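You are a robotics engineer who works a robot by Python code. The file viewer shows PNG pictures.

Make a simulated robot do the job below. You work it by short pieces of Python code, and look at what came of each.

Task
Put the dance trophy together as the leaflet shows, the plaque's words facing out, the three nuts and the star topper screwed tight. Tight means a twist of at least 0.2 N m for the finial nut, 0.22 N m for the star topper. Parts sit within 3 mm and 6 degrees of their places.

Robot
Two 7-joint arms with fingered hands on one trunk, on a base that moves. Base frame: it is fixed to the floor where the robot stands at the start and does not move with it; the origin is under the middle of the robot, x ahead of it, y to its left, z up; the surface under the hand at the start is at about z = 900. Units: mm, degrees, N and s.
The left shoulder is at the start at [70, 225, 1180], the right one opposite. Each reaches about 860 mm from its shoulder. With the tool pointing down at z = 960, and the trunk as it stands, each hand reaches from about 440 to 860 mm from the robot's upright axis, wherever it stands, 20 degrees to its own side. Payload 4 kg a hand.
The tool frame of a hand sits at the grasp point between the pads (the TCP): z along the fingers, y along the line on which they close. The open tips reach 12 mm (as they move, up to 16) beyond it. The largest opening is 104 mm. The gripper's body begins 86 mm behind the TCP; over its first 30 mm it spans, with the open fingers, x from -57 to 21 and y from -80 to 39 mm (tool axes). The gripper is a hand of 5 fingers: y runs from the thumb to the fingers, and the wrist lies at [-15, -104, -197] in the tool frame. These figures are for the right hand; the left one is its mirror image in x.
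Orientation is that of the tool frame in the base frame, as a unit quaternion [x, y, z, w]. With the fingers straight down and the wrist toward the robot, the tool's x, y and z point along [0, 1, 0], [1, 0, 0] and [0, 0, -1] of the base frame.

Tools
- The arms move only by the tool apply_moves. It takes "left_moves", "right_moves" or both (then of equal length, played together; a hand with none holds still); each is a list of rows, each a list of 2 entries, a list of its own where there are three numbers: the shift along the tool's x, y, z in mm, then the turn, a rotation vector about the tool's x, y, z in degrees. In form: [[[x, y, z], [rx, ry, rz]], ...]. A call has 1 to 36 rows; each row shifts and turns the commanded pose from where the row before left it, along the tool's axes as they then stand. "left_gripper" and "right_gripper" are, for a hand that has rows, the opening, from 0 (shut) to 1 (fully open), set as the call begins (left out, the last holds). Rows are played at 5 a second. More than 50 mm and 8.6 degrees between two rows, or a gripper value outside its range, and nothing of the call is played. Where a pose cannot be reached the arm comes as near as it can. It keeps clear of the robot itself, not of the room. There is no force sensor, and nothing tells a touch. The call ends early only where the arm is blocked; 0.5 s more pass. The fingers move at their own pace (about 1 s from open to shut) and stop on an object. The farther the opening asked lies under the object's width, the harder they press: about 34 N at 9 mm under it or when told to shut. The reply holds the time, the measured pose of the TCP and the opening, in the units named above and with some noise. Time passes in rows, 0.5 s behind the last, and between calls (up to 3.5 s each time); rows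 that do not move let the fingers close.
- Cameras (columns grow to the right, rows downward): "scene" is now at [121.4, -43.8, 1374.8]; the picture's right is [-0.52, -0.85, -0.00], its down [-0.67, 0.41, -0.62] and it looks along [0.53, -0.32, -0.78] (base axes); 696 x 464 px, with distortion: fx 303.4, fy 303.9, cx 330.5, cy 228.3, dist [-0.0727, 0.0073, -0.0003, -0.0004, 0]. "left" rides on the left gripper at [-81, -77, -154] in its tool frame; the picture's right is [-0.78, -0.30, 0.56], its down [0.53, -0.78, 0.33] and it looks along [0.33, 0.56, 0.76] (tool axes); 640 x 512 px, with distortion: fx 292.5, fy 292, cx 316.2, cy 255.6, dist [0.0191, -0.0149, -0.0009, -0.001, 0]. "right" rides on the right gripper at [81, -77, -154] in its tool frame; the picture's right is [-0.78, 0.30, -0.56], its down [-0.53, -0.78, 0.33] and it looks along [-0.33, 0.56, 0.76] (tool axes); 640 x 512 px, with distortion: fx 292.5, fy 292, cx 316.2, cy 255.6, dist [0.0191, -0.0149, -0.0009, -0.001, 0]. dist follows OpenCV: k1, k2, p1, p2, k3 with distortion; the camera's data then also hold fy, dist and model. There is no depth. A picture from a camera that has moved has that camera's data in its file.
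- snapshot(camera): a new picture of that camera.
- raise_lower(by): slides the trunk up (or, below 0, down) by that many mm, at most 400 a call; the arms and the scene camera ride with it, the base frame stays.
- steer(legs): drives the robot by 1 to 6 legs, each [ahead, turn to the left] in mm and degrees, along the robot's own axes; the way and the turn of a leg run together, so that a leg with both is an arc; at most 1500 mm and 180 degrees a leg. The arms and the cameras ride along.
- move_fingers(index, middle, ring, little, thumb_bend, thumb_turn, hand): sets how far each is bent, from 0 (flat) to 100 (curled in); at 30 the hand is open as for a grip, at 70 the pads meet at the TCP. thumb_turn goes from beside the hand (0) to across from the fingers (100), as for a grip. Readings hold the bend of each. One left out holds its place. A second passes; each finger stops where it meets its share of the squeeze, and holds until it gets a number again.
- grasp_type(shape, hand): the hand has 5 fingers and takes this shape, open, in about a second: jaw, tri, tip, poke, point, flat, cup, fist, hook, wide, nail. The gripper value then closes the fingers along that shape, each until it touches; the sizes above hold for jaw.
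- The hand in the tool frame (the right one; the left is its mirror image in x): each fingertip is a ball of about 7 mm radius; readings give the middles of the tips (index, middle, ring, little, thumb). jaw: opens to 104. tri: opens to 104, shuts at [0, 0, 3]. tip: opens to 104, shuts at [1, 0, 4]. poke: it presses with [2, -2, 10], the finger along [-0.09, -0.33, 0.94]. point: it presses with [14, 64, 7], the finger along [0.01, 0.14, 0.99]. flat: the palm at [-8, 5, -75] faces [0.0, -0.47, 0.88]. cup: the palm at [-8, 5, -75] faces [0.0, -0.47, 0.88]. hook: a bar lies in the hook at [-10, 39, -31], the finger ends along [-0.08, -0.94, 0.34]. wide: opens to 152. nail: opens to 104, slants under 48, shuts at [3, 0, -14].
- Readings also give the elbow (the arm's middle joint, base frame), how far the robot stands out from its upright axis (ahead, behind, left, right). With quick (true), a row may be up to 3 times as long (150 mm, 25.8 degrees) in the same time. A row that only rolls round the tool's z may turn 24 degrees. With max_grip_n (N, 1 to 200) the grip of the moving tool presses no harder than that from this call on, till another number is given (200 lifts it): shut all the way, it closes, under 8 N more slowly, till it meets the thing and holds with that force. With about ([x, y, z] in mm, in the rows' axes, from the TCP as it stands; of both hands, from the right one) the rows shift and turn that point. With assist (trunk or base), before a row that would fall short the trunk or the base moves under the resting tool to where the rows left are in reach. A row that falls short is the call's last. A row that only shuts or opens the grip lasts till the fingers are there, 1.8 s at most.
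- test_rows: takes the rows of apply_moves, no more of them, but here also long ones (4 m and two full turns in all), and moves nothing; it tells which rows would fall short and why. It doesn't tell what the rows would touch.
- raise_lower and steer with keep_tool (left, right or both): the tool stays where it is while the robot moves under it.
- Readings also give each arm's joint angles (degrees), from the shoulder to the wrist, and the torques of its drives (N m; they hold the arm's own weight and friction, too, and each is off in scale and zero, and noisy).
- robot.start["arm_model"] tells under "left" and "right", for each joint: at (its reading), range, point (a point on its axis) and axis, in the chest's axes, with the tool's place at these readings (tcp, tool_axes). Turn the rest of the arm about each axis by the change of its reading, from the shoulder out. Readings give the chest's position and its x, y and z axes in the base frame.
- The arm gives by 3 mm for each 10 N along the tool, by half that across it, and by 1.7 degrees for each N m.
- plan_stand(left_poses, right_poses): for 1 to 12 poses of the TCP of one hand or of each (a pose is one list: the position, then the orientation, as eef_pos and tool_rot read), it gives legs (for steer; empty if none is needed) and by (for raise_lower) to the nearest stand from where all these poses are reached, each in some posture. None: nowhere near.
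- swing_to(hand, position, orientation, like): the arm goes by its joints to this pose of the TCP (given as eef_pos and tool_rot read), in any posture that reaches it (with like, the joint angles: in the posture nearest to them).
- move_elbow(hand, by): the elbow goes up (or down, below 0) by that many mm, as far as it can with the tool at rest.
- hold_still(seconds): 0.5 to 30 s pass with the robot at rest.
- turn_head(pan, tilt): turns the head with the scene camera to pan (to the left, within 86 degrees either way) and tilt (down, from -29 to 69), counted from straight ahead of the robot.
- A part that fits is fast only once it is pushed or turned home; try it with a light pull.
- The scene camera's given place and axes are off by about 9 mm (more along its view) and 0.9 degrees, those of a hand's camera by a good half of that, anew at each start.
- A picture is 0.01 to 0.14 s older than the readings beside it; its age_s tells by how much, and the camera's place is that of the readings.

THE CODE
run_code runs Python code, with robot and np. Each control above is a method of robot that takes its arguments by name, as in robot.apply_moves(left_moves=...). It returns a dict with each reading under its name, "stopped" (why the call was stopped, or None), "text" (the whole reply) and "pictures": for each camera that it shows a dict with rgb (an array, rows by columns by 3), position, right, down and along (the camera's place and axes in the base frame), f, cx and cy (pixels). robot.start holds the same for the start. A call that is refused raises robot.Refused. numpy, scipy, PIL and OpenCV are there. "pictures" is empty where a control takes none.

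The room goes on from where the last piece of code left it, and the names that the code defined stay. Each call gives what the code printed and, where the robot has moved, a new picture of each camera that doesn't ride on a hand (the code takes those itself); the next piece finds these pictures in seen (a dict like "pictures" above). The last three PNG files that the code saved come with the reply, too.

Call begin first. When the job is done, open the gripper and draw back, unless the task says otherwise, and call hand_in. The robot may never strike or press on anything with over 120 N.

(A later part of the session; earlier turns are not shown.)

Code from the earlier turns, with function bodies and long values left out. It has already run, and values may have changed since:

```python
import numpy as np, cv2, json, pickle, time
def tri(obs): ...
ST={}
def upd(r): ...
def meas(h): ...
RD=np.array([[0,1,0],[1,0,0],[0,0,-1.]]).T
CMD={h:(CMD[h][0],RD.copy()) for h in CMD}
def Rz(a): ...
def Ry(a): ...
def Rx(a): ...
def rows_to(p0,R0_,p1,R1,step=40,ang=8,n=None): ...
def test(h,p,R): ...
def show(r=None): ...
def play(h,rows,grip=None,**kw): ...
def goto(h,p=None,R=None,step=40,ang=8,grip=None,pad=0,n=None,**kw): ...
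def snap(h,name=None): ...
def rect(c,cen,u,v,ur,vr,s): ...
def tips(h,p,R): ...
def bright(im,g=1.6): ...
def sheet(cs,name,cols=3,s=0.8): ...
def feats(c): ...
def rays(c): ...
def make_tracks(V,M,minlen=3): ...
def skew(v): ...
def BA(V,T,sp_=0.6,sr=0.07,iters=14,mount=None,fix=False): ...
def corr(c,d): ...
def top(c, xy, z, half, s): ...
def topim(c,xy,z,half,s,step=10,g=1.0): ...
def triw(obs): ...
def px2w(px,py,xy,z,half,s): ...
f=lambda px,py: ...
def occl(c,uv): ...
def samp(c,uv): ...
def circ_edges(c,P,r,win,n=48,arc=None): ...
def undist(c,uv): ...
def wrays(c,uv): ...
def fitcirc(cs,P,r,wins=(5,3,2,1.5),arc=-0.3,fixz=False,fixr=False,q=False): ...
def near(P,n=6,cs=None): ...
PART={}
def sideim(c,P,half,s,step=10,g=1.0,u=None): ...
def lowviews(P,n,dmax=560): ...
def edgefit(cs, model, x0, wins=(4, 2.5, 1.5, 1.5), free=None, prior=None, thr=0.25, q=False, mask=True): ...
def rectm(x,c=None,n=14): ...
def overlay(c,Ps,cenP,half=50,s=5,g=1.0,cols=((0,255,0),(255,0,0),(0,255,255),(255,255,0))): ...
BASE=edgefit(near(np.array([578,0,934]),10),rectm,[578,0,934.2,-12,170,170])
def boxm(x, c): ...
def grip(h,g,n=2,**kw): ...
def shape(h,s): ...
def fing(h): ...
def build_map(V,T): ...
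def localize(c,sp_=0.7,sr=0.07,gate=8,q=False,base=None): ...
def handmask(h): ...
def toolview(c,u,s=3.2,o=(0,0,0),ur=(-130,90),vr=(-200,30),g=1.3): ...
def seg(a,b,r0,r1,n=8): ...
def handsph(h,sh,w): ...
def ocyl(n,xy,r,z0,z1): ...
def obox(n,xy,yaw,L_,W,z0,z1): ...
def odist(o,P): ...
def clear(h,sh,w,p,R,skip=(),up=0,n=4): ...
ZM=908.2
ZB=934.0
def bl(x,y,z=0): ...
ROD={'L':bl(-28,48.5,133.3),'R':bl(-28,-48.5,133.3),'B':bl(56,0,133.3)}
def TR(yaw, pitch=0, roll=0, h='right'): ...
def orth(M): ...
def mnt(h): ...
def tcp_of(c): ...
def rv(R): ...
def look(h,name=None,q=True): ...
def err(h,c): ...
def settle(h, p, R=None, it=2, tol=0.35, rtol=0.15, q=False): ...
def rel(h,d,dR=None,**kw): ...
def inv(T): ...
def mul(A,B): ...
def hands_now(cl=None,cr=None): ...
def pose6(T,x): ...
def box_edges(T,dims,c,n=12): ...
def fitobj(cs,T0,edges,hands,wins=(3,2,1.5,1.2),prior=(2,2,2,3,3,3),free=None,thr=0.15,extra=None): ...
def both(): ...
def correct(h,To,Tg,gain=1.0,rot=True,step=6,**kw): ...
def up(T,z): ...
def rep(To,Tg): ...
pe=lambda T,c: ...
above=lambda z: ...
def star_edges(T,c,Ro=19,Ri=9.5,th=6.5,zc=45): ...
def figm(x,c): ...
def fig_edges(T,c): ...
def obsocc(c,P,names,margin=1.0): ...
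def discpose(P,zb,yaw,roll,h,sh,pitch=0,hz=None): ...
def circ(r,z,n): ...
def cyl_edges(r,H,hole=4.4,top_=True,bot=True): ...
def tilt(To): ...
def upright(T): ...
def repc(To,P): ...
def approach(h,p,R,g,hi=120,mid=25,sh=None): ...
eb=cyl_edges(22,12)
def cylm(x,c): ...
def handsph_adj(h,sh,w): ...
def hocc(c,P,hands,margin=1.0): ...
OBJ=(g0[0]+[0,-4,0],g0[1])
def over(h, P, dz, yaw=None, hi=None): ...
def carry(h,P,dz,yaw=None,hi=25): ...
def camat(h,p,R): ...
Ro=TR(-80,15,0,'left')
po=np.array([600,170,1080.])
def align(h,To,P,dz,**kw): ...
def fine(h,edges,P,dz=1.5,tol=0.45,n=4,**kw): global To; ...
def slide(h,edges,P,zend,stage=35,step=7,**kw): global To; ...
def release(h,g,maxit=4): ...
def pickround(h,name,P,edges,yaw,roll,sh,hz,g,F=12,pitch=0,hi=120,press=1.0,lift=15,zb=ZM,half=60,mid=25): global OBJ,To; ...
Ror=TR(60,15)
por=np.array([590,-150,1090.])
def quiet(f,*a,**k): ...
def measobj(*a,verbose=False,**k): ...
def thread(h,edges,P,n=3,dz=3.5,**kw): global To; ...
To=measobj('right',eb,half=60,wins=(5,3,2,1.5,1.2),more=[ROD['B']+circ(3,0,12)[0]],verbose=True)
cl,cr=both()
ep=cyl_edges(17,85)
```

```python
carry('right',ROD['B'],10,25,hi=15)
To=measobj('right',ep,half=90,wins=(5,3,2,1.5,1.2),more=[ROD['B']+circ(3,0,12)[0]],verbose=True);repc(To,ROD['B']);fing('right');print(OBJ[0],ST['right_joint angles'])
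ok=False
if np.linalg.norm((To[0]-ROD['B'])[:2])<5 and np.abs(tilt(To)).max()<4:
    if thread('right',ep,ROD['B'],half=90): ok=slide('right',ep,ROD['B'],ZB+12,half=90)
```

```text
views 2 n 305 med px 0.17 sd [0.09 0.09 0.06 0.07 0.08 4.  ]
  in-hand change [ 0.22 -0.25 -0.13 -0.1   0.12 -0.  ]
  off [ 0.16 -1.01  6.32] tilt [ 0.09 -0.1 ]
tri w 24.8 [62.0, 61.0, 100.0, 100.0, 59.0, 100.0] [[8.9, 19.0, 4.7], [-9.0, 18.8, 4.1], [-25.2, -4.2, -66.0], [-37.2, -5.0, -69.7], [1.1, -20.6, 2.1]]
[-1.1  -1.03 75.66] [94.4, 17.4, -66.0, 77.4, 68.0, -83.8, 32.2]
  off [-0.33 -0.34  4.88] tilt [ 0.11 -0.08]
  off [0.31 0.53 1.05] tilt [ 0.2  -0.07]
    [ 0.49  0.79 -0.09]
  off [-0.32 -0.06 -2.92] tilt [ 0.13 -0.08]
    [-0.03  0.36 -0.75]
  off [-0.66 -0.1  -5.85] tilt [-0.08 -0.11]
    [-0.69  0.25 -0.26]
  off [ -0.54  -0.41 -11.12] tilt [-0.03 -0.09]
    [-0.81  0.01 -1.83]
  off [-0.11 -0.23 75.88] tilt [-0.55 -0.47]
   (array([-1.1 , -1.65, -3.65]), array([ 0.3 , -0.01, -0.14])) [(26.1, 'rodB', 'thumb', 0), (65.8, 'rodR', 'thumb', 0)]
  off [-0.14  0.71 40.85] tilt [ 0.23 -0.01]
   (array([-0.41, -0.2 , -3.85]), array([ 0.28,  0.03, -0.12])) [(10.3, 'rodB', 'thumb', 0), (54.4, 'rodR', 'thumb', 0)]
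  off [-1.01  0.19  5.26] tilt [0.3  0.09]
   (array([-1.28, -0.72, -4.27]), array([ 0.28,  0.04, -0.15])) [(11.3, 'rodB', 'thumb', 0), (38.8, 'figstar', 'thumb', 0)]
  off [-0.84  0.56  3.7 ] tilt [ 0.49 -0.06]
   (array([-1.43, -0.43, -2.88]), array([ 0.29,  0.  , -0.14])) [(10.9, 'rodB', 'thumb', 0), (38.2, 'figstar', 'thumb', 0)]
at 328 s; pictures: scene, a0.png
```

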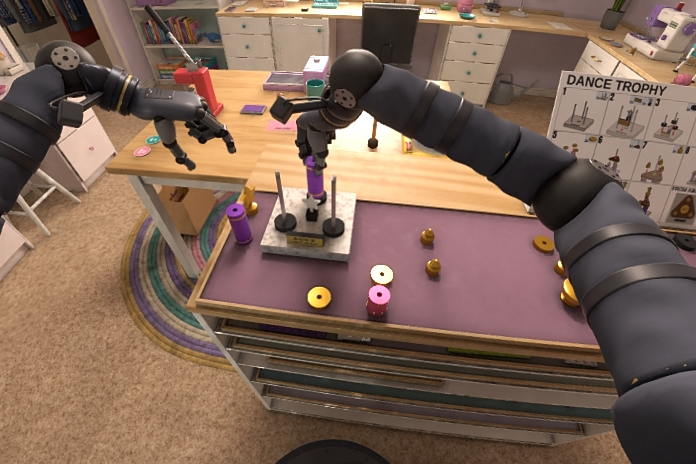

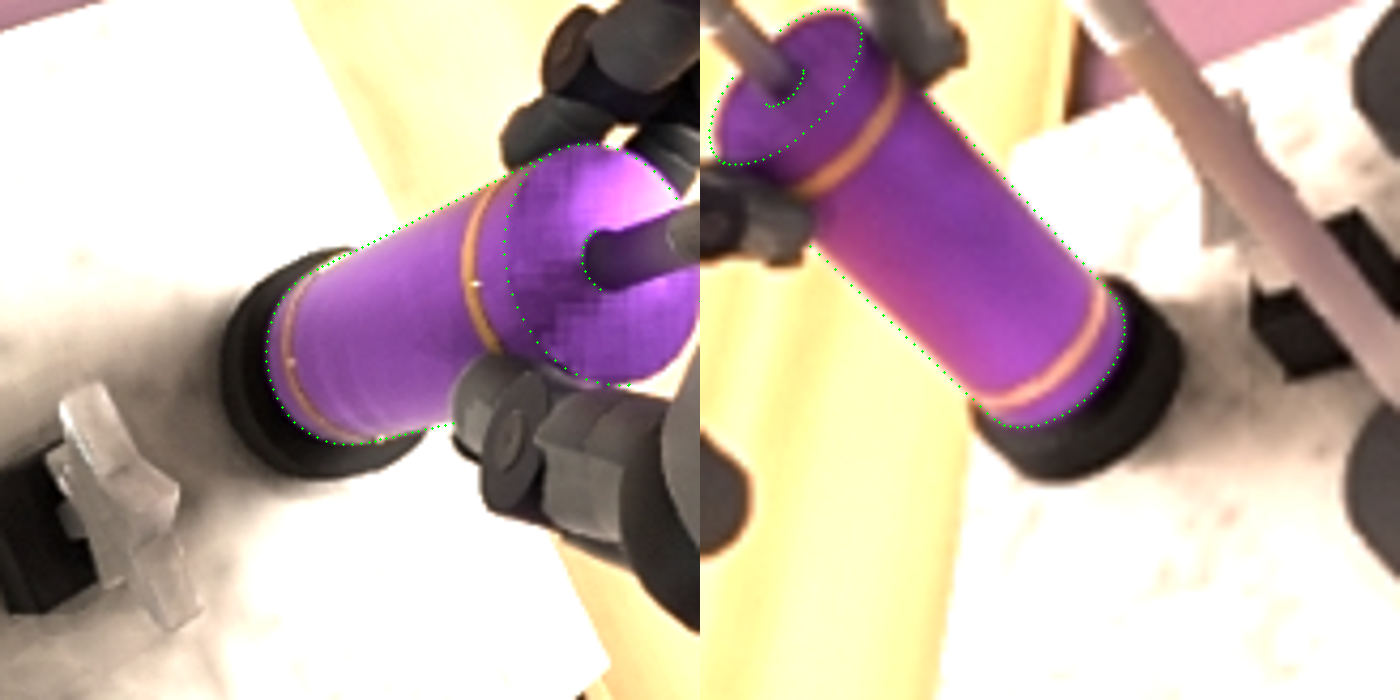

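```python
def setdown(h,z,g,lift=90,extra=0.8):
    rel(h,[0,0,-(To[0][2]-z)-extra],step=1.5,pad=1);release(h,g)
    rel(h,[0,0,20],step=8);rel(h,[0,0,lift-20],step=20,pad=1)
setdown('right',ZB+12,0.46,lift=110);ocyl('cB',ROD['B'],17,ZB,ZB+97)
goto('right',[470,-350,1130],TR(0))
pickround('right','purp3',PART['purp3'],ep,-25,0,'tri',72,0.48,F=14,hi=130,half=90,mid=35)
```

```text
tri w 47.5 [51.0, 52.0, 95.0, 96.0, 51.0, 100.0] [[8.6, 31.7, 4.5], [-9.5, 31.4, 3.3], [-25.0, -6.7, -56.1], [-36.4, -8.0, -62.9], [0.0, -31.2, 3.0]]
clear [(57.2, 'g4', 'index', 0), (72.3, 'deck', 'thumb', 0), (79.0, 'leaflet', 'mid', 0)]
  settle [2.8  1.75 3.58] [ 0.03 -0.16 -0.03]
  settle [1.29 0.54 0.66] [ 0.03 -0.21  0.05]
  last [ 0.98 -0.69 -3.79]
  at [-0.33  0.53  0.73]
tri w 24.6 [62.0, 62.0, 100.0, 100.0, 58.0, 100.0] [[8.6, 17.5, 4.0], [-9.6, 17.5, 3.4], [-25.5, -6.1, -64.9], [-36.2, -6.0, -69.8], [0.1, -23.4, 2.6]]
tri w 24.6 [62.0, 62.0, 100.0, 100.0, 58.0, 100.0] [[8.6, 17.5, 4.0], [-9.6, 17.5, 3.4], [-24.2, -3.6, -66.5], [-36.7, -6.0, -69.5], [0.9, -22.4, 2.7]]
  off [-0.31  0.79 15.38] tilt [-0.23  0.63]
[-0.4  -1.37 74.54]
at 345 s; pictures: scene, a0.png
```

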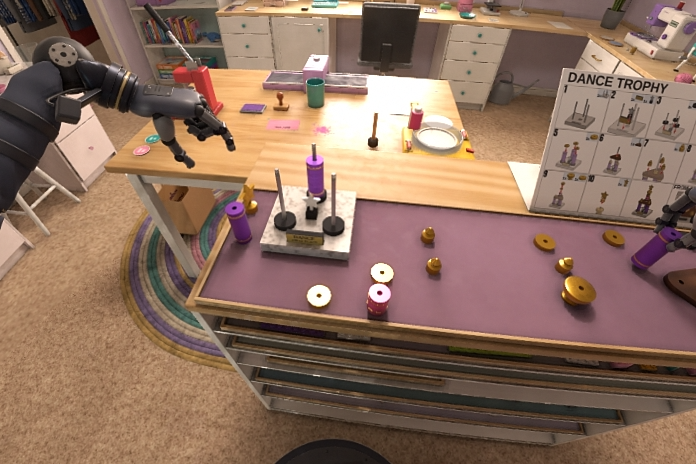

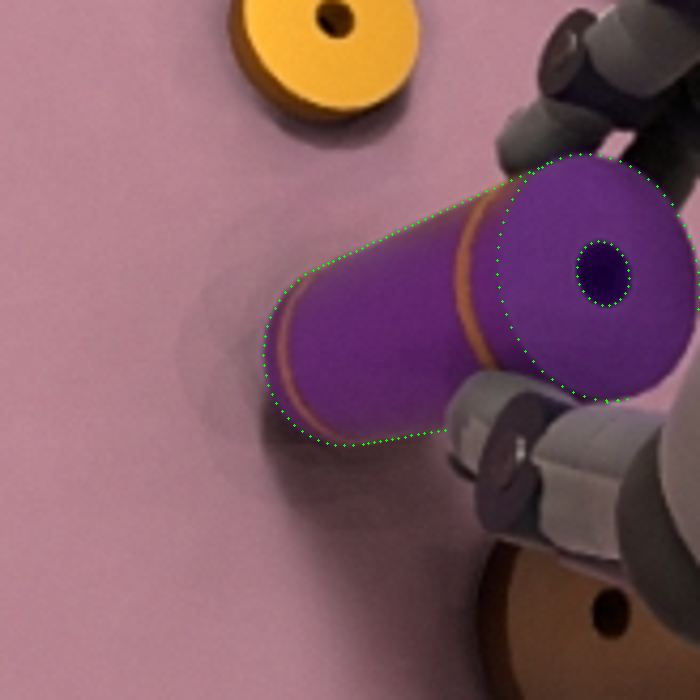

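```python
def puton(h,edges,P,zend,yaw,half,hi=15,**kw):
    global To
    carry(h,P,10,yaw,hi=hi)
    To=measobj(h,edges,half=half,wins=(5,3,2,1.5,1.2),more=[P+circ(3,0,12)[0]],verbose=True,**kw);repc(To,P);fing(h);print(OBJ[0],ST[h+'_joint angles'])
    if np.linalg.norm((To[0]-P)[:2])<5 and np.abs(tilt(To)).max()<4 and len(edgefit.E)>1:
        if thread(h,edges,P,half=half,**kw): return slide(h,edges,P,zend,half=half,**kw)
    print('NOT DONE');return False
ok=puton('right',ep,ROD['R'],ZB+12,15,90)
```

```text
views 2 n 301 med px 0.2 sd [0.1  0.09 0.06 0.08 0.09 4.  ]
  in-hand change [ 0.82 -1.48 -1.16 -1.17 -0.01 -0.02]
  off [-1.35 -2.45  4.83] tilt [-0.28  1.11]
tri w 22.2 [61.0, 62.0, 100.0, 100.0, 59.0, 100.0] [[9.0, 17.2, 4.9], [-9.3, 17.8, 4.7], [-24.2, -3.6, -66.5], [-36.7, -6.0, -69.5], [0.9, -22.4, 2.7]]
[-2.05 -0.95 75.69] [92.0, 25.3, -62.4, 102.4, 65.6, -97.8, 54.5]
  off [-0.39 -0.83  4.74] tilt [0.16 0.36]
  off [0.67 0.45 2.83] tilt [0.17 0.07]
  off [-1.1   2.95  2.18] tilt [ 1.65 -1.56]
  off [-0.28  0.65  2.33] tilt [-0.03 -0.23]
  off [-0.56  0.01  1.9 ] tilt [-0.01 -0.07]
  off [-0.03 -1.1  -2.27] tilt [ 0.08 -0.15]
    [ 0.23 -1.1  -0.29]
  off [ 0.93 -0.73 -5.08] tilt [-0.34  0.27]
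    [ 0.89 -0.78  0.02]
  off [ 0.92 -0.58 -8.58] tilt [-0.65  1.02]
    [ 0.94 -0.08 -0.25]
  off [ 0.86 -0.52 79.4 ] tilt [-1.04  1.47]
   (array([-0.58, -0.82, -2.23]), array([ 0.05, -0.05, -0.12])) [(26.7, 'rodR', 'thumb', 0), (62.7, 'rodB', 'mid', 0)]
  off [ 0.77 -0.44 42.16] tilt [-1.04  0.54]
   (array([-0.25, -1.5 , -4.23]), array([ 0.05, -0.08, -0.13])) [(10.2, 'rodR', 'thumb', 0), (46.7, 'rodB', 'mid', 0)]
  off [-0.03  0.77 10.03] tilt [-0.53 -0.37]
   (array([-0.15, -1.7 , -1.62]), array([ 0.03, -0.09, -0.15])) [(10.5, 'rodR', 'thumb', 0), (28.7, 'figstar', 'index', 0)]
  off [-0.39  0.49  2.19] tilt [-0.21 -0.5 ]
   (array([-0.56, -1.55, -0.99]), array([ 0.1 , -0.02, -0.11])) [(10.9, 'rodR', 'thumb', 0), (22.7, 'figstar', 'index', 0)]
at 364 s; pictures: scene, a0.png
```

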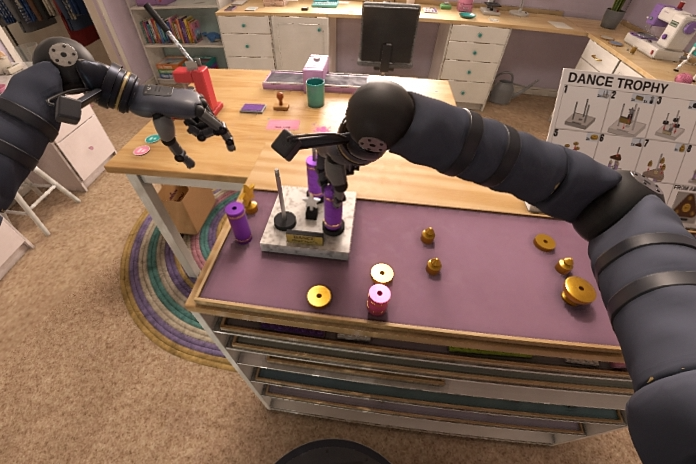

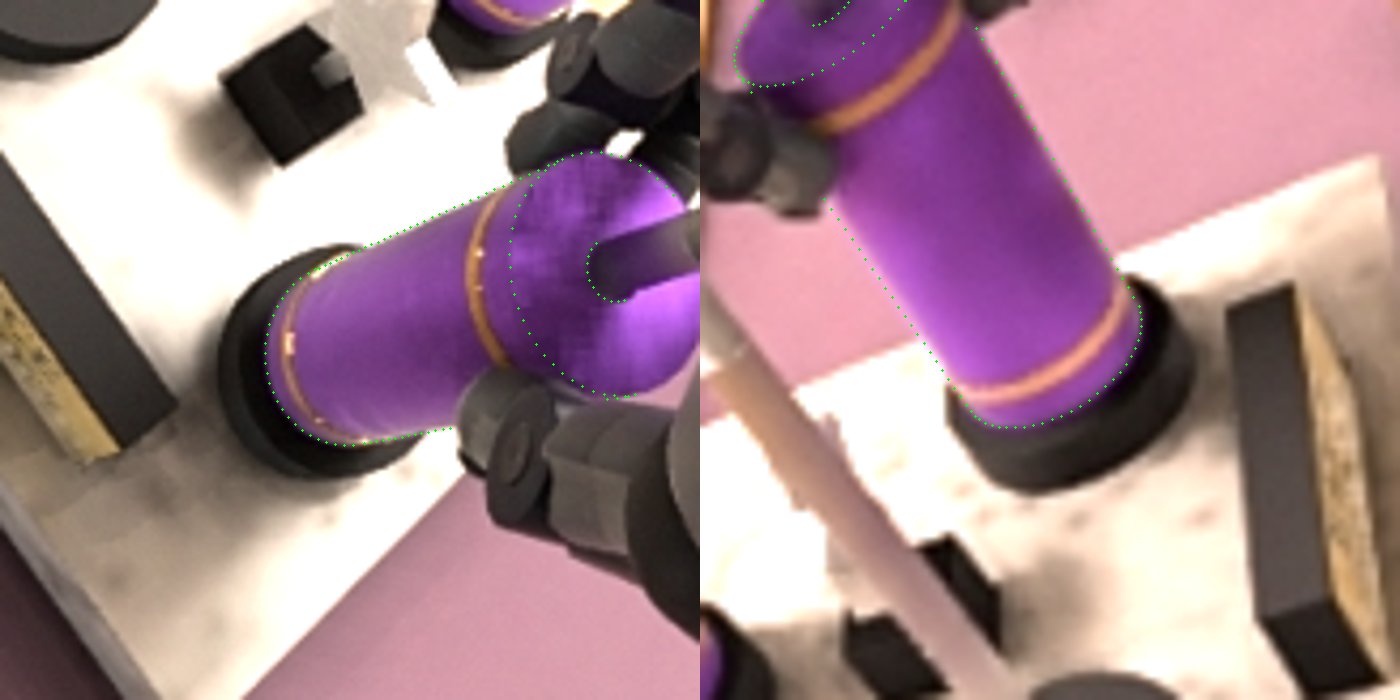

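```python
setdown('right',ZB+12,0.46,lift=110);ocyl('cR',ROD['R'],17,ZB,ZB+97)
goto('right',por+[0,0,40],Ror);goto('right',por)
pickround('left','purp1',PART['purp1'],ep,0,0,'tri',72,0.48,F=14,hi=130,half=90,mid=35)
```

```text
tri w 47.8 [52.0, 52.0, 96.0, 96.0, 52.0, 100.0] [[8.1, 31.6, 3.7], [-7.8, 31.3, 4.0], [-25.5, -6.5, -55.7], [-36.0, -8.0, -62.4], [-0.4, -32.0, 3.4]]
clear [(6.7, 'topstar', 'mid', 0), (52.9, 'topper', 'index', 0), (54.0, 'base', 'thumb', 0)]
  settle [0.21 0.17 0.53] [-0.1  -0.07 -0.25]
  settle [ 0.17  0.24 -0.84] [-0.13 -0.02 -0.17]
  last [-0.94 -1.22 -3.78]
  at [0.07 1.13 1.18]
  at [ 0.16 -0.7  -0.38]
tri w 24.1 [61.0, 61.0, 100.0, 100.0, 59.0, 100.0] [[-9.2, 17.4, 4.6], [9.2, 19.7, 3.4], [24.6, -6.0, -65.2], [37.5, -6.3, -70.1], [-0.8, -22.3, 3.3]]
tri w 24.1 [61.0, 61.0, 100.0, 100.0, 59.0, 100.0] [[-9.2, 17.4, 4.6], [9.2, 19.7, 3.4], [25.1, -5.1, -64.8], [37.5, -6.3, -70.1], [-0.8, -22.3, 3.3]]
  off [ 0.58  3.29 13.83] tilt [-0.25 -2.05]
[ 4.16  0.27 74.97]
at 384 s; pictures: scene, a0.png
```

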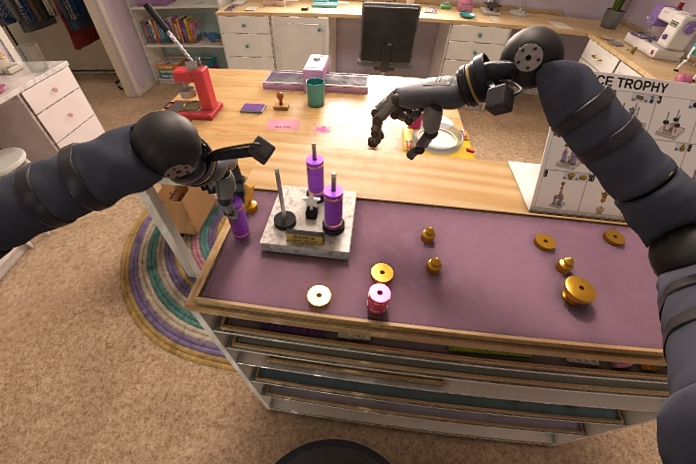

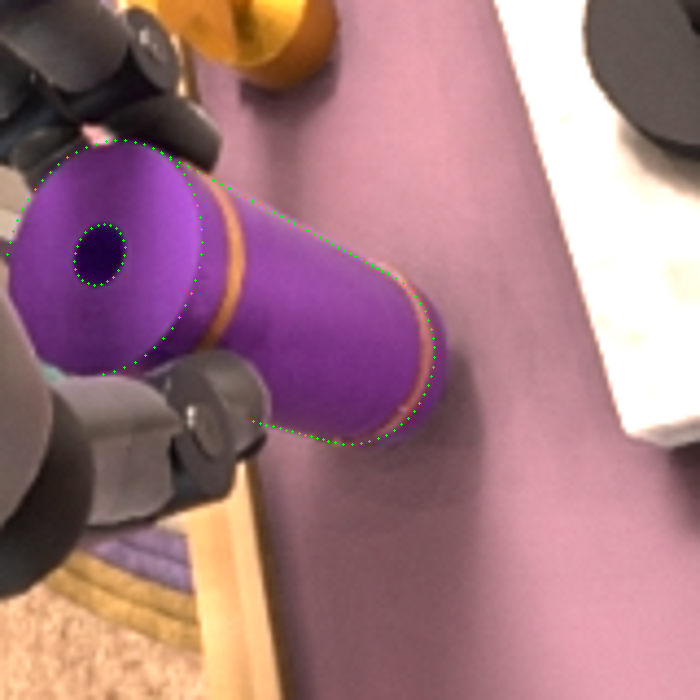

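```python
ep=cyl_edges(17,85,bot=False)
OBJ=(np.array([0.8,-1,75.]),RD.T)
OBJ=mul(inv(cl['tool']),(mul(cl['tool'],OBJ)[0],np.eye(3)))
To=measobj('left',ep,obs=False,half=90,wins=(5,3,2,1.5),name='a1.png');repc(To,np.r_[PART['purp1'][:2],ZM]);print(OBJ[0])
def puton(h,edges,P,zend,yaw,half,hi=15,**kw):
    global To
    carry(h,P,14,yaw,hi=hi)
    To=measobj(h,edges,half=half,wins=(5,3,2,1.5,1.2),more=[P+circ(3,0,12)[0]],verbose=True,**kw);repc(To,P);fing(h);print(OBJ[0],ST[h+'_joint angles'])
    if np.linalg.norm((To[0]-P)[:2])<5 and np.abs(tilt(To)).max()<4 and len(edgefit.E)>1:
        if thread(h,edges,P,half=half,**kw): return slide(h,edges,P,zend,half=half,**kw)
    print('NOT DONE');return False
ok=puton('left',ep,ROD['L'],ZB+12,-25,90)
```

```text
off [-0.05  2.73 12.91] tilt [ 0.53 -1.34]
[ 3.6  -0.38 75.88]
  views 2 n 203 med px 0.18 sd [0.13 0.14 0.06 0.12 0.11 2.34]
  in-hand change [-0.83 -1.9   1.51 -1.72 -0.36 -5.01]
  off [ 1.47 -1.04 16.39] tilt [-0.34  1.6 ]
tri w 23.5 [62.0, 61.0, 100.0, 100.0, 60.0, 100.0] [[-8.9, 17.9, 4.2], [9.2, 19.7, 3.4], [25.7, -4.0, -66.2], [37.0, -5.6, -70.9], [0.0, -21.7, 2.9]]
[ 1.49 -0.33 74.41] [93.4, 28.9, -63.9, 97.8, 71.8, -88.6, 40.9]
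  off [-1.66 -0.97  5.  ] tilt [-0.09  0.31]
  off [0.1  0.27 2.2 ] tilt [-0.18  0.2 ]
  off [-0.39  0.62 -0.93] tilt [-0.05  0.24]
    [-0.14  0.54  0.29]
  off [-0.8   0.21 -5.4 ] tilt [0.81 0.12]
    [-0.26  0.47 -0.22]
  off [-0.74  0.57 -8.75] tilt [0.65 0.1 ]
    [-0.56  0.96 -0.34]
  off [-0.28  0.44 78.18] tilt [1.06 0.42]
   (array([0.91, 1.84, 1.64]), array([-0.22,  0.03,  0.13])) [(26.4, 'rodL', 'thumb', 0), (61.0, 'rodB', 'index', 0)]
  off [-0.5   0.11 42.64] tilt [ 0.63 -0.1 ]
   (array([0.13, 1.09, 0.9 ]), array([-0.17, -0.  ,  0.08])) [(11.0, 'rodL', 'thumb', 0), (48.1, 'rodB', 'index', 0)]
  off [-0.38  0.86  7.85] tilt [ 0.61 -0.42]
   (array([0.21, 1.21, 0.96]), array([-0.2 , -0.06,  0.14])) [(11.0, 'rodL', 'thumb', 0), (26.3, 'figstar', 'index', 0)]
  off [0.28 1.12 1.8 ] tilt [ 0.32 -0.52]
   (array([0.36, 1.59, 0.43]), array([-0.19,  0.01,  0.13])) [(10.8, 'rodL', 'thumb', 0), (21.1, 'figstar', 'index', 0)]
at 398 s; pictures: scene, a1.png, a0.png
```

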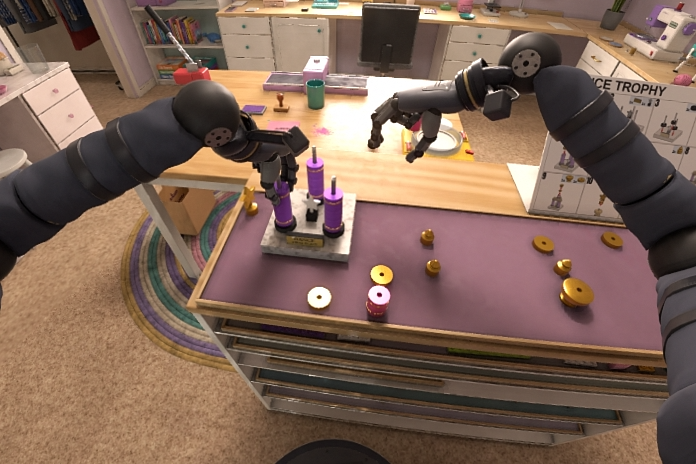

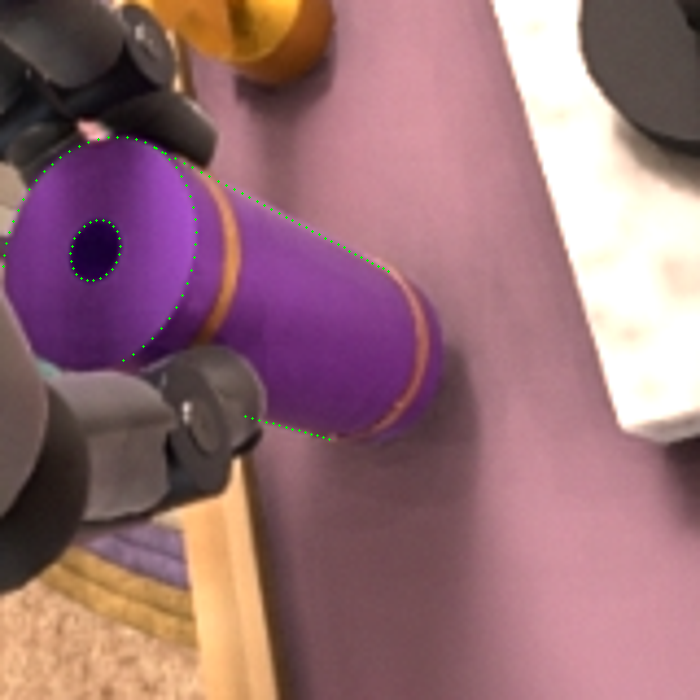

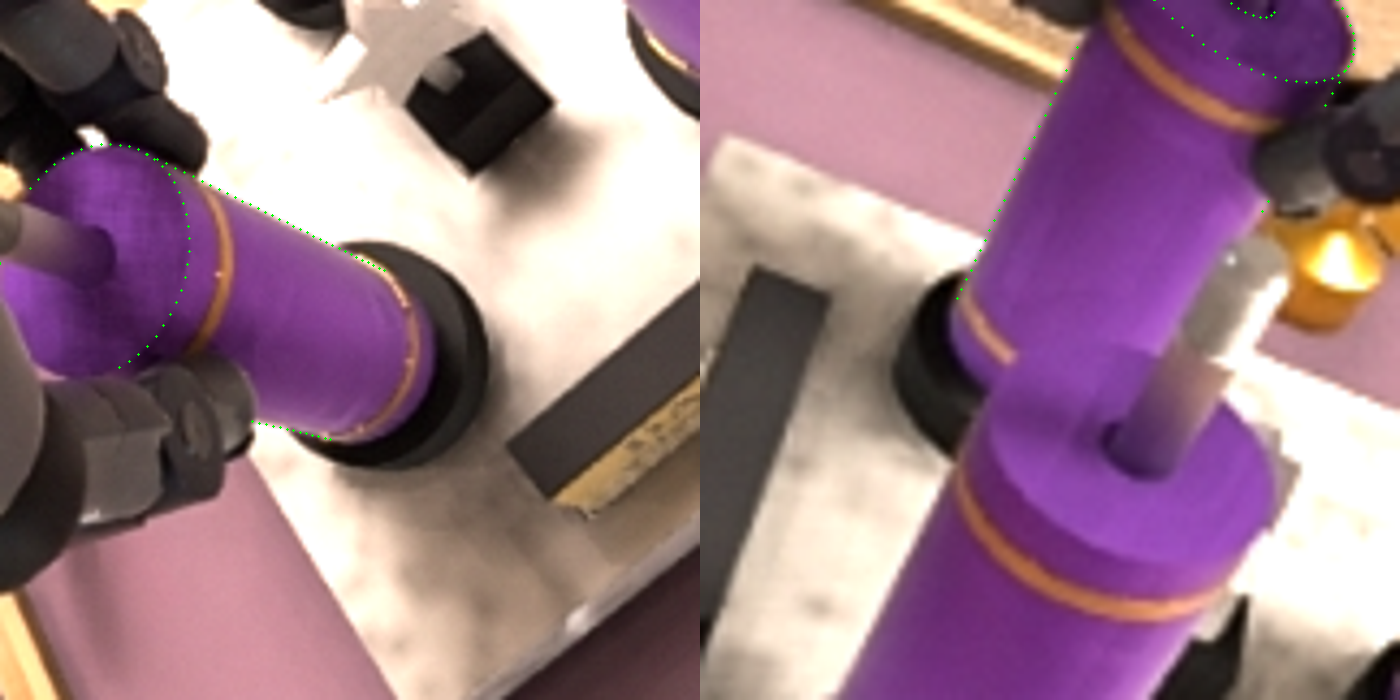

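```python
setdown('left',ZB+12,0.46,lift=110);ocyl('cL',ROD['L'],17,ZB,ZB+97)
goto('left',po+[0,0,40],Ro);goto('left',po,pad=1)
cl,cr=both()
for k in 'RLB': print(fitcirc([cl,cr],np.r_[ROD[k][:2],ZB+97],17,wins=(2,1.5)))
for nm,h,yaws in(('g1','left',(-100,-80,-60,-40)),('g2','right',(-30,0,30,60,80)),('g3','right',(-40,-20,0,20,60))):
    for yaw in yaws:
        p,R=discpose(PART[nm],ZM,yaw,0,h,'tri',hz=8);print(nm,yaw,clear(h,'tri',54,p,R,skip=(nm,'mat'),up=150,n=2))
sheet([cl,cr],'a0.png',2,1)
```

```text
tri w 47.6 [52.0, 51.0, 95.0, 96.0, 52.0, 100.0] [[-9.9, 31.0, 3.8], [8.9, 31.7, 3.8], [25.2, -6.8, -55.7], [37.1, -7.5, -62.9], [0.1, -32.1, 2.8]]
  n views 2 med 0.2 (array([ 539.83,  -40.14, 1030.76]), np.float64(16.92281998762525))
  n views 2 med 0.12 (array([ 561.77,   54.28, 1031.07]), np.float64(16.798242821503038))
  n views 2 med 0.26 (array([ 633.16,  -11.75, 1030.92]), np.float64(16.86506133196969))
g1 -100 [(14.7, 'rimN', 'index', 0), (24.0, 'pink', 'mid', 0)]
g1 -80 [(10.3, 'rimN', 'thumb', 0), (27.8, 'pink', 'index', 0)]
g1 -60 [(0.7, 'rimN', 'thumb', 0), (37.0, 'pink', 'index', 0)]
g1 -40 [(-6.0, 'rimN', 'thumb', 0), (29.7, 'base', 'mid', 0)]
g2 -30 [(-0.6, 'pink', 'thumb', 0), (36.5, 'nut2', 'little', 0)]
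g2 0 [(2.1, 'pink', 'thumb', 0), (35.1, 'base', 'index', 0)]
g2 30 [(17.8, 'base', 'index', 0), (20.4, 'pink', 'thumb', 0)]
g2 60 [(11.8, 'base', 'mid', 0), (38.3, 'pink', 'thumb', 0)]
g2 80 [(14.5, 'base', 'mid', 0), (35.2, 'pink', 'index', 0)]
g3 -40 [(21.7, 'nut3', 'thumb', 10), (28.0, 'rimF', 'index', 0)]
g3 -20 [(8.5, 'nut3', 'thumb', 0), (26.9, 'rimF', 'index', 0)]
g3 0 [(0.4, 'nut3', 'thumb', 0), (24.5, 'rimF', 'mid', 0)]
g3 20 [(4.0, 'nut3', 'thumb', 0), (27.2, 'rimF', 'mid', 0)]
g3 60 [(29.7, 'nut3', 'thumb', 10), (40.5, 'leaflet', 'palm', 150)]
at 407 s; pictures: scene, a0.png
```

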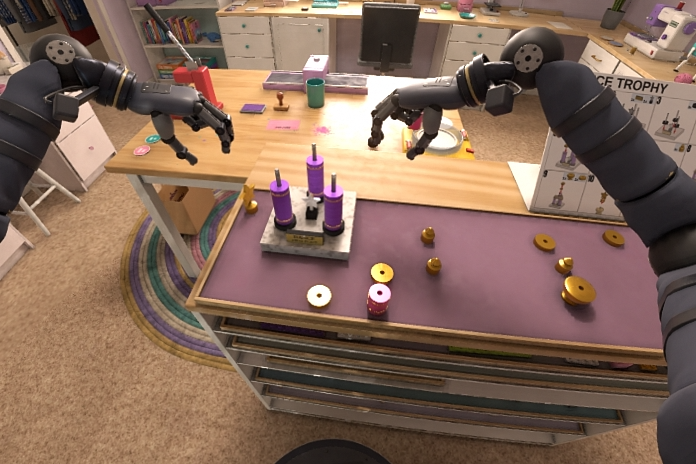

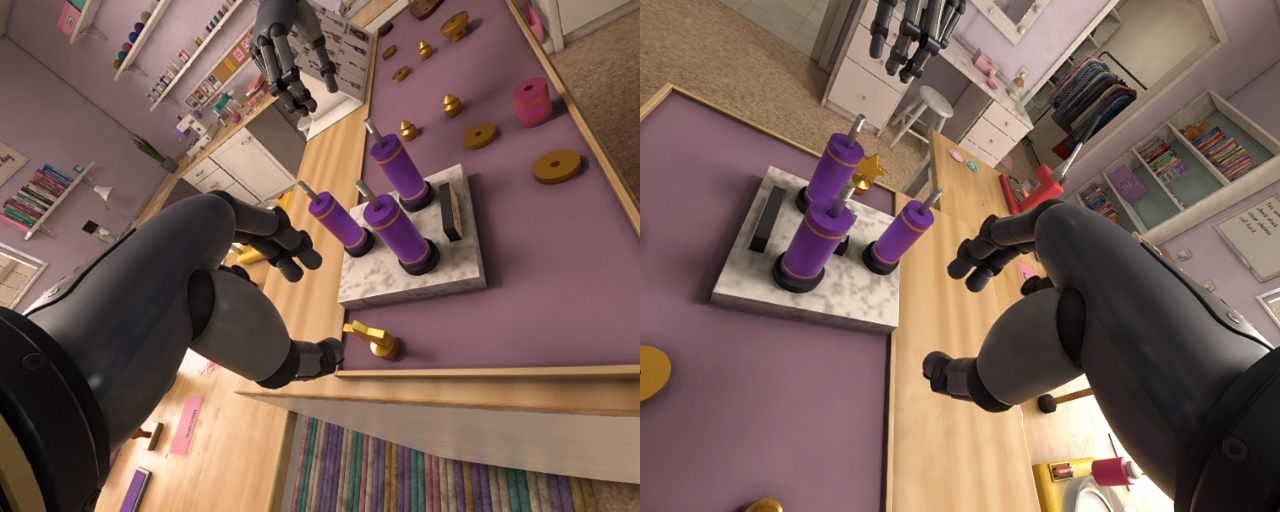

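```python
eg=cyl_edges(20,10)
goto('right',[470,-170,1110],TR(35))
pickround('right','g2',PART['g2'],eg,35,0,'tri',8.0,0.5,F=10,pitch=-1,hi=120,press=0.8)
```

```text
clear [(16.1, 'base', 'index', 0), (23.9, 'pink', 'thumb', 0), (48.5, 'dR', 'mid', 0)]
  settle [1.38 0.86 2.22] [-0.2  -0.22  0.11]
  settle [-0.54 -0.8   0.89] [ 0.09 -0.01  0.13]
  last [ 0.03  0.51 -2.79]
  at [ 0.18 -0.17  0.4 ]
tri w 32.2 [59.0, 58.0, 100.0, 100.0, 57.0, 100.0] [[8.2, 22.2, 2.5], [-8.9, 22.1, 4.4], [-25.3, -6.1, -64.0], [-35.7, -7.3, -69.5], [0.1, -24.0, 2.9]]
tri w 32.3 [59.0, 58.0, 100.0, 100.0, 57.0, 100.0] [[8.2, 22.2, 2.5], [-8.9, 22.1, 4.4], [-25.7, -4.1, -65.7], [-37.2, -5.7, -70.5], [0.1, -24.0, 2.9]]
  off [ 2.14 -0.45 14.15] tilt [ 1.04 -0.46]
[-1.03  0.63 11.82]
at 417 s; pictures: scene, a0.png
```

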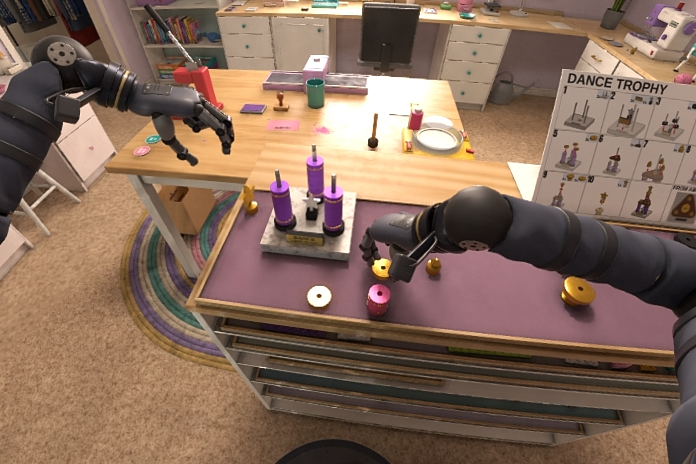

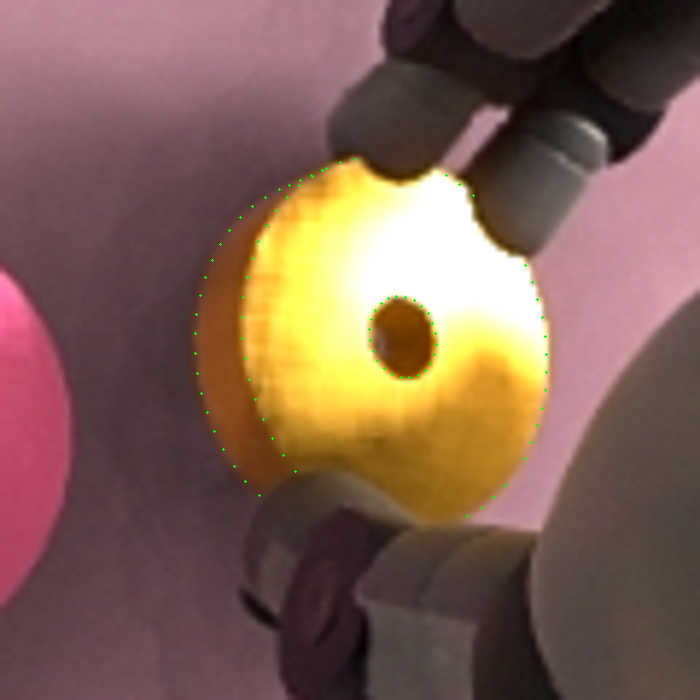

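```python
ok=puton('right',eg,ROD['B'],ZB+97,30,60)
if ok:
    setdown('right',ZB+97,0.52,lift=75)
    goto('right',[560,-160,1125],TR(30,5),pad=1)
    cl,cr=both();print(fitcirc([cl,cr],np.r_[ROD['B'][:2],ZB+107],20,wins=(2,1.5)))
```

```text
views 2 n 168 med px 0.12 sd [0.12 0.08 0.09 0.32 0.4  4.14]
  in-hand change [-0.23 -0.01  0.2   0.28 -0.39  0.89]
  off [-1.43 -1.97 11.94] tilt [-0.31 -0.3 ]
tri w 31.8 [59.0, 59.0, 100.0, 100.0, 57.0, 100.0] [[8.8, 20.3, 3.4], [-8.2, 22.6, 4.3], [-25.7, -4.1, -65.7], [-37.2, -5.7, -70.5], [0.1, -24.0, 2.9]]
[-0.93  0.43 11.63] [87.3, 18.7, -66.0, 81.2, 64.7, -80.8, 27.8]
  off [-0.37  0.65  4.16] tilt [-1.08  1.21]
  off [ 0.09 -0.06  1.65] tilt [0.39 0.17]
  off [ 0.49  0.31 -0.93] tilt [0.44 0.08]
    [0.38 0.44 0.81]
  off [ 0.5  -0.59 -5.25] tilt [ 1.07 -0.32]
    [0.08 0.09 0.4 ]
  off [ 0.74 -0.34 -8.64] tilt [ 1.01 -0.54]
    [0.57 0.2  0.46]
  off [0.71 0.31 3.16] tilt [1.22 0.01]
   (array([-0.37, -0.92, -1.26]), array([0.09, 0.26, 0.07])) [(8.4, 'cB', 'mid', 0), (15.1, 'rodB', 'thumb', 0)]
tri w 53.9 [50.0, 49.0, 95.0, 96.0, 49.0, 100.0] [[8.2, 33.8, 3.7], [-8.8, 34.8, 3.8], [-25.0, -7.9, -56.0], [-37.5, -8.4, -62.3], [-0.2, -34.4, 2.6]]
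  n views 2 med 0.19 (array([ 632.37,  -11.66, 1041.42]), np.float64(19.82119341566298))
at 434 s; pictures: scene, a0.png
```

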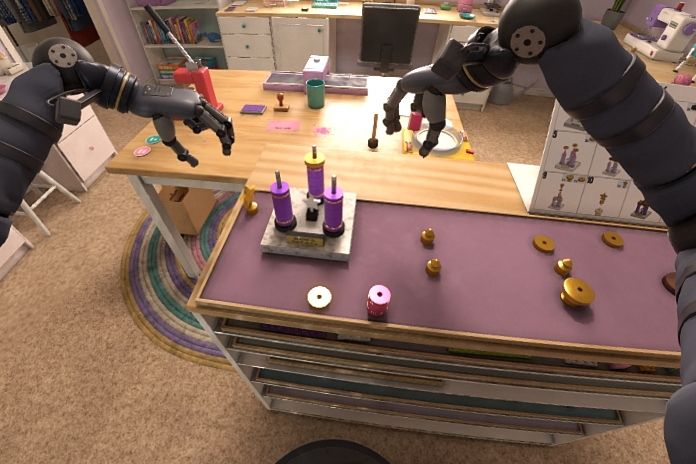

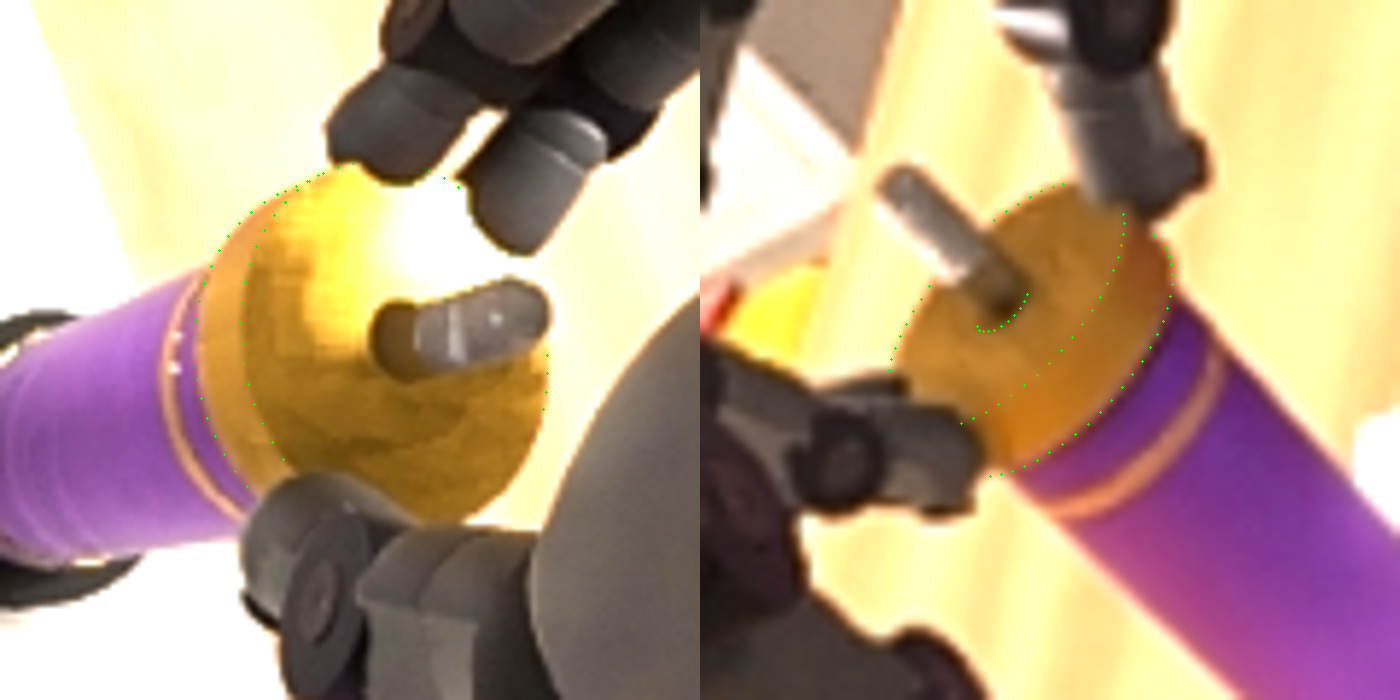

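```python
ocyl('gB',ROD['B'],20,ZB+97,ZB+107)
goto('right',[480,-380,1100],TR(-10))
pickround('right','g3',PART['g3'],eg,-40,0,'tri',8.0,0.5,F=10,pitch=-1,hi=100,press=0.8)
shutil=__import__('shutil');shutil.copy('a0.png','a1.png')
if abs(To[0][2]-ZM-14)<4 and np.abs(tilt(To)).max()<3:
    ok=puton('right',eg,ROD['R'],ZB+97,5,60)
    if ok:
        setdown('right',ZB+97,0.52,lift=75)
        goto('right',por+[0,0,30],Ror);goto('right',por,pad=1)
        cl,cr=both();print(fitcirc([cl,cr],np.r_[ROD['R'][:2],ZB+107],20,wins=(2,1.5)))
```

```text
clear [(21.8, 'nut3', 'thumb', 0), (28.4, 'rimF', 'index', 0), (48.5, 'leaflet', 'index', 0)]
  settle [1.9  1.53 3.55] [-0.06  0.18  0.03]
  settle [ 0.74 -0.21  0.1 ] [-0.08 -0.38  0.01]
  last [ 0.85 -1.02 -3.23]
  at [-0.23 -0.16  0.5 ]
tri w 30.0 [58.0, 60.0, 100.0, 100.0, 57.0, 100.0] [[9.6, 21.9, 4.0], [-9.4, 20.1, 3.9], [-24.9, -6.7, -64.4], [-36.2, -7.4, -68.6], [0.0, -25.5, 3.4]]
tri w 30.7 [58.0, 60.0, 100.0, 100.0, 57.0, 100.0] [[9.6, 21.9, 4.0], [-9.4, 20.1, 3.9], [-24.1, -4.1, -66.2], [-36.8, -6.5, -70.8], [0.0, -25.5, 3.4]]
  off [ 2.44  1.62 13.6 ] tilt [ 0.47 -1.44]
[ 2.77 -0.08 12.78]
  views 2 n 187 med px 0.11 sd [0.09 0.08 0.08 0.25 0.38 4.  ]
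  in-hand change [ 0.01  0.09  0.19 -0.55 -1.1  -0.  ]
  off [-1.23 -0.7  11.61] tilt [-1.04  0.44]
tri w 31.0 [58.0, 61.0, 100.0, 100.0, 57.0, 100.0] [[9.6, 21.9, 4.0], [-8.9, 20.3, 3.2], [-24.1, -4.1, -66.2], [-36.8, -6.5, -70.8], [0.0, -25.5, 3.4]]
[ 2.86 -0.06 12.59] [87.3, 25.5, -68.1, 107.1, 57.2, -99.3, 66.7]
  off [ 0.54 -0.78  5.55] tilt [-0.06  0.4 ]
  off [-0.58 -0.41  1.79] tilt [0.17 0.34]
  off [-0.37  0.71  1.42] tilt [-0.05  0.45]
  off [-0.19  0.59  2.23] tilt [0.04 0.33]
  off [-0.22  0.14  2.96] tilt [0.35 0.54]
  off [-0.39 -0.2  -0.31] tilt [0.1  0.48]
    [-0.28 -0.3   0.23]
  off [-0.24 -0.73 -4.94] tilt [-0.03  0.24]
    [-0.5  -0.76 -0.4 ]
  off [ 0.43 -0.41 -8.58] tilt [0.1  0.39]
    [ 0.08 -0.71 -0.55]
  off [ 0.36 -0.94  2.25] tilt [-0.    0.49]
   (array([-1.46, -2.2 , -2.63]), array([-0.21, -0.01,  0.1 ])) [(7.4, 'cR', 'index', 0), (14.9, 'rodR', 'thumb', 0)]
tri w 52.9 [49.0, 50.0, 95.0, 97.0, 50.0, 100.0] [[8.5, 33.2, 4.3], [-9.1, 34.1, 4.1], [-24.2, -5.9, -55.2], [-35.9, -8.0, -62.1], [-0.1, -34.5, 3.0]]
  n views 2 med 0.19 (array([ 539.58,  -40.16, 1041.52]), np.float64(19.879107705854167))
at 466 s; pictures: scene, a1.png, a0.png
```

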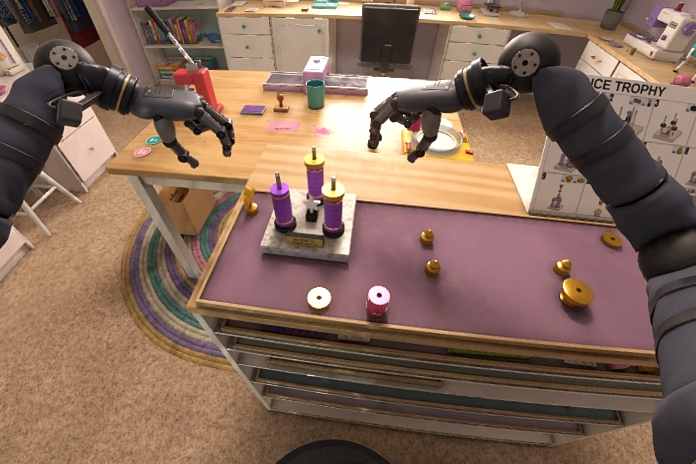

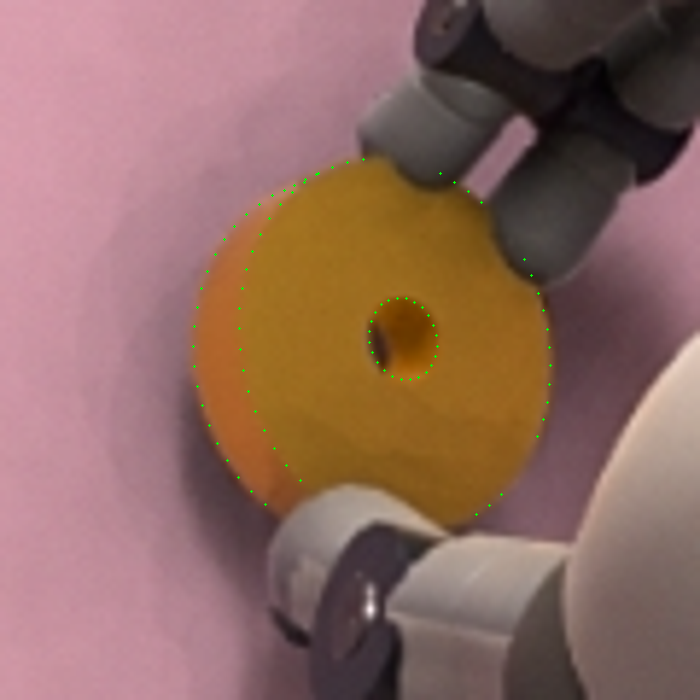

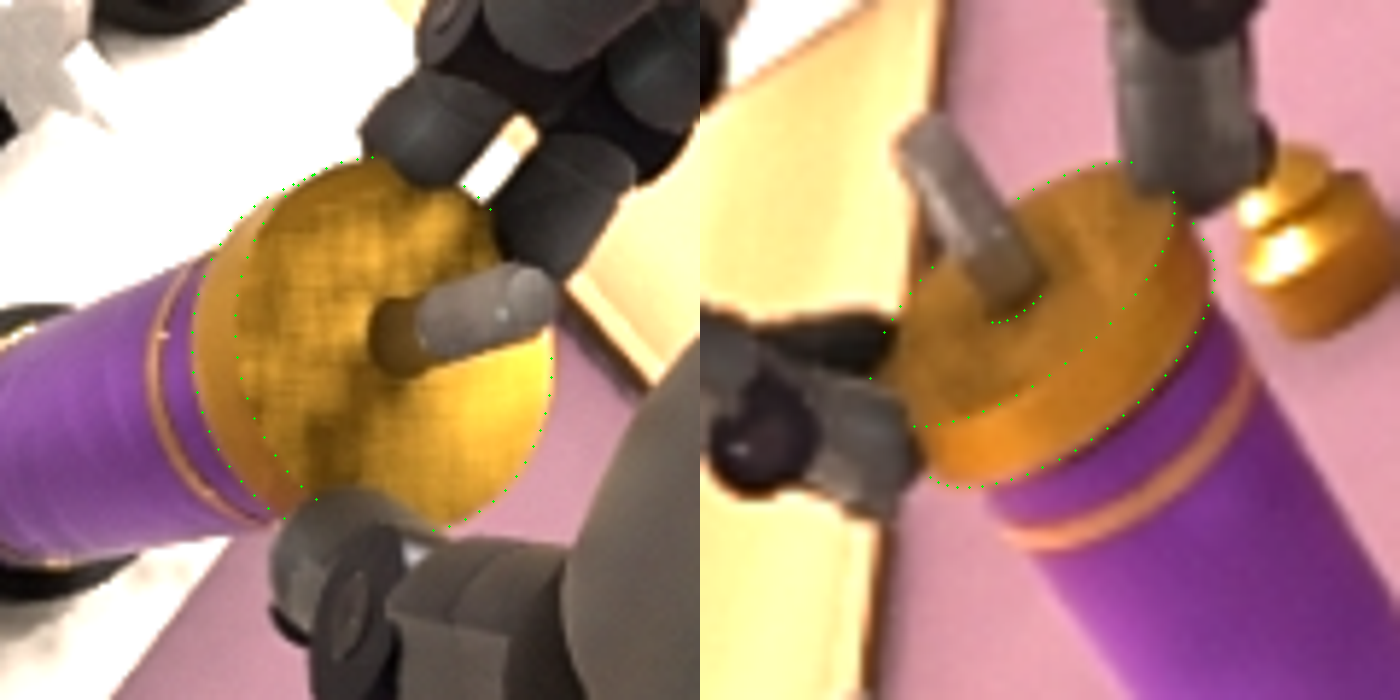

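```python
cs=[cl,cr]
for c in cs: localize(c);c['tool']=tcp_of(c)
goto('right',[560,-130,1120],TR(20,10),pad=1);cs.append(look('right',q=False))
goto('left',[540,130,1120],TR(-25,10,0,'left'),pad=1);cs.append(look('left',q=False))
for k in 'RLB': print(fitcirc(cs,ROD[k],3.0,wins=(1.5,1,1),arc=-0.2)[0]-ROD[k])
def basem(x,c):
    P,Tn=rectm(x,c,n=30);return P,Tn,~obsocc(c,P,('cL','cR','cB','dL','dR','dB','plq','figstar'),2)
print(edgefit(cs,basem,BASE,wins=(2,1.5,1.2),free=[0,1,2,3])-BASE)
for k in 'RB': print(fitcirc(cs,np.r_[ROD[k][:2],ZB+107],20,wins=(2,1.5))[0]-ROD[k])
sheet([topim(c,ROD[k],ROD[k][2],12,12,5) for k in 'RLB' for c in cs],'a0.png',4,1)
```

```text
loc left inl 25 / 31 d [ 0.4  -0.65 -0.12  0.05  0.01 -0.03] sd [0.39 0.37 0.61]
loc right inl 39 / 51 d [-0.35  1.84  0.53  0.01 -0.15  0.05] sd [0.27 0.23 0.39]
loc right inl 74 / 92 d [ 0.12  0.19  0.26 -0.1  -0.04  0.16] sd [0.22 0.19 0.3 ]
loc left inl 68 / 88 d [-0.03  1.98  1.1   0.45  0.19  0.13] sd [0.23 0.16 0.27]
  n views 4 med 0.17 [-0.28  0.52  0.15]
  n views 4 med 0.2 [-0.36  0.    0.53]
  n views 4 med 0.16 [-0.33  0.36  0.48]
  views 4 n 344 med px 0.21 [-0.24  0.03  0.16  0.01  0.    0.  ]
  n views 4 med 0.23 [ -0.84   0.9  -25.85]
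  n views 4 med 0.21 [ -0.88   0.22 -26.07]
at 470 s; pictures: scene, a0.png
```

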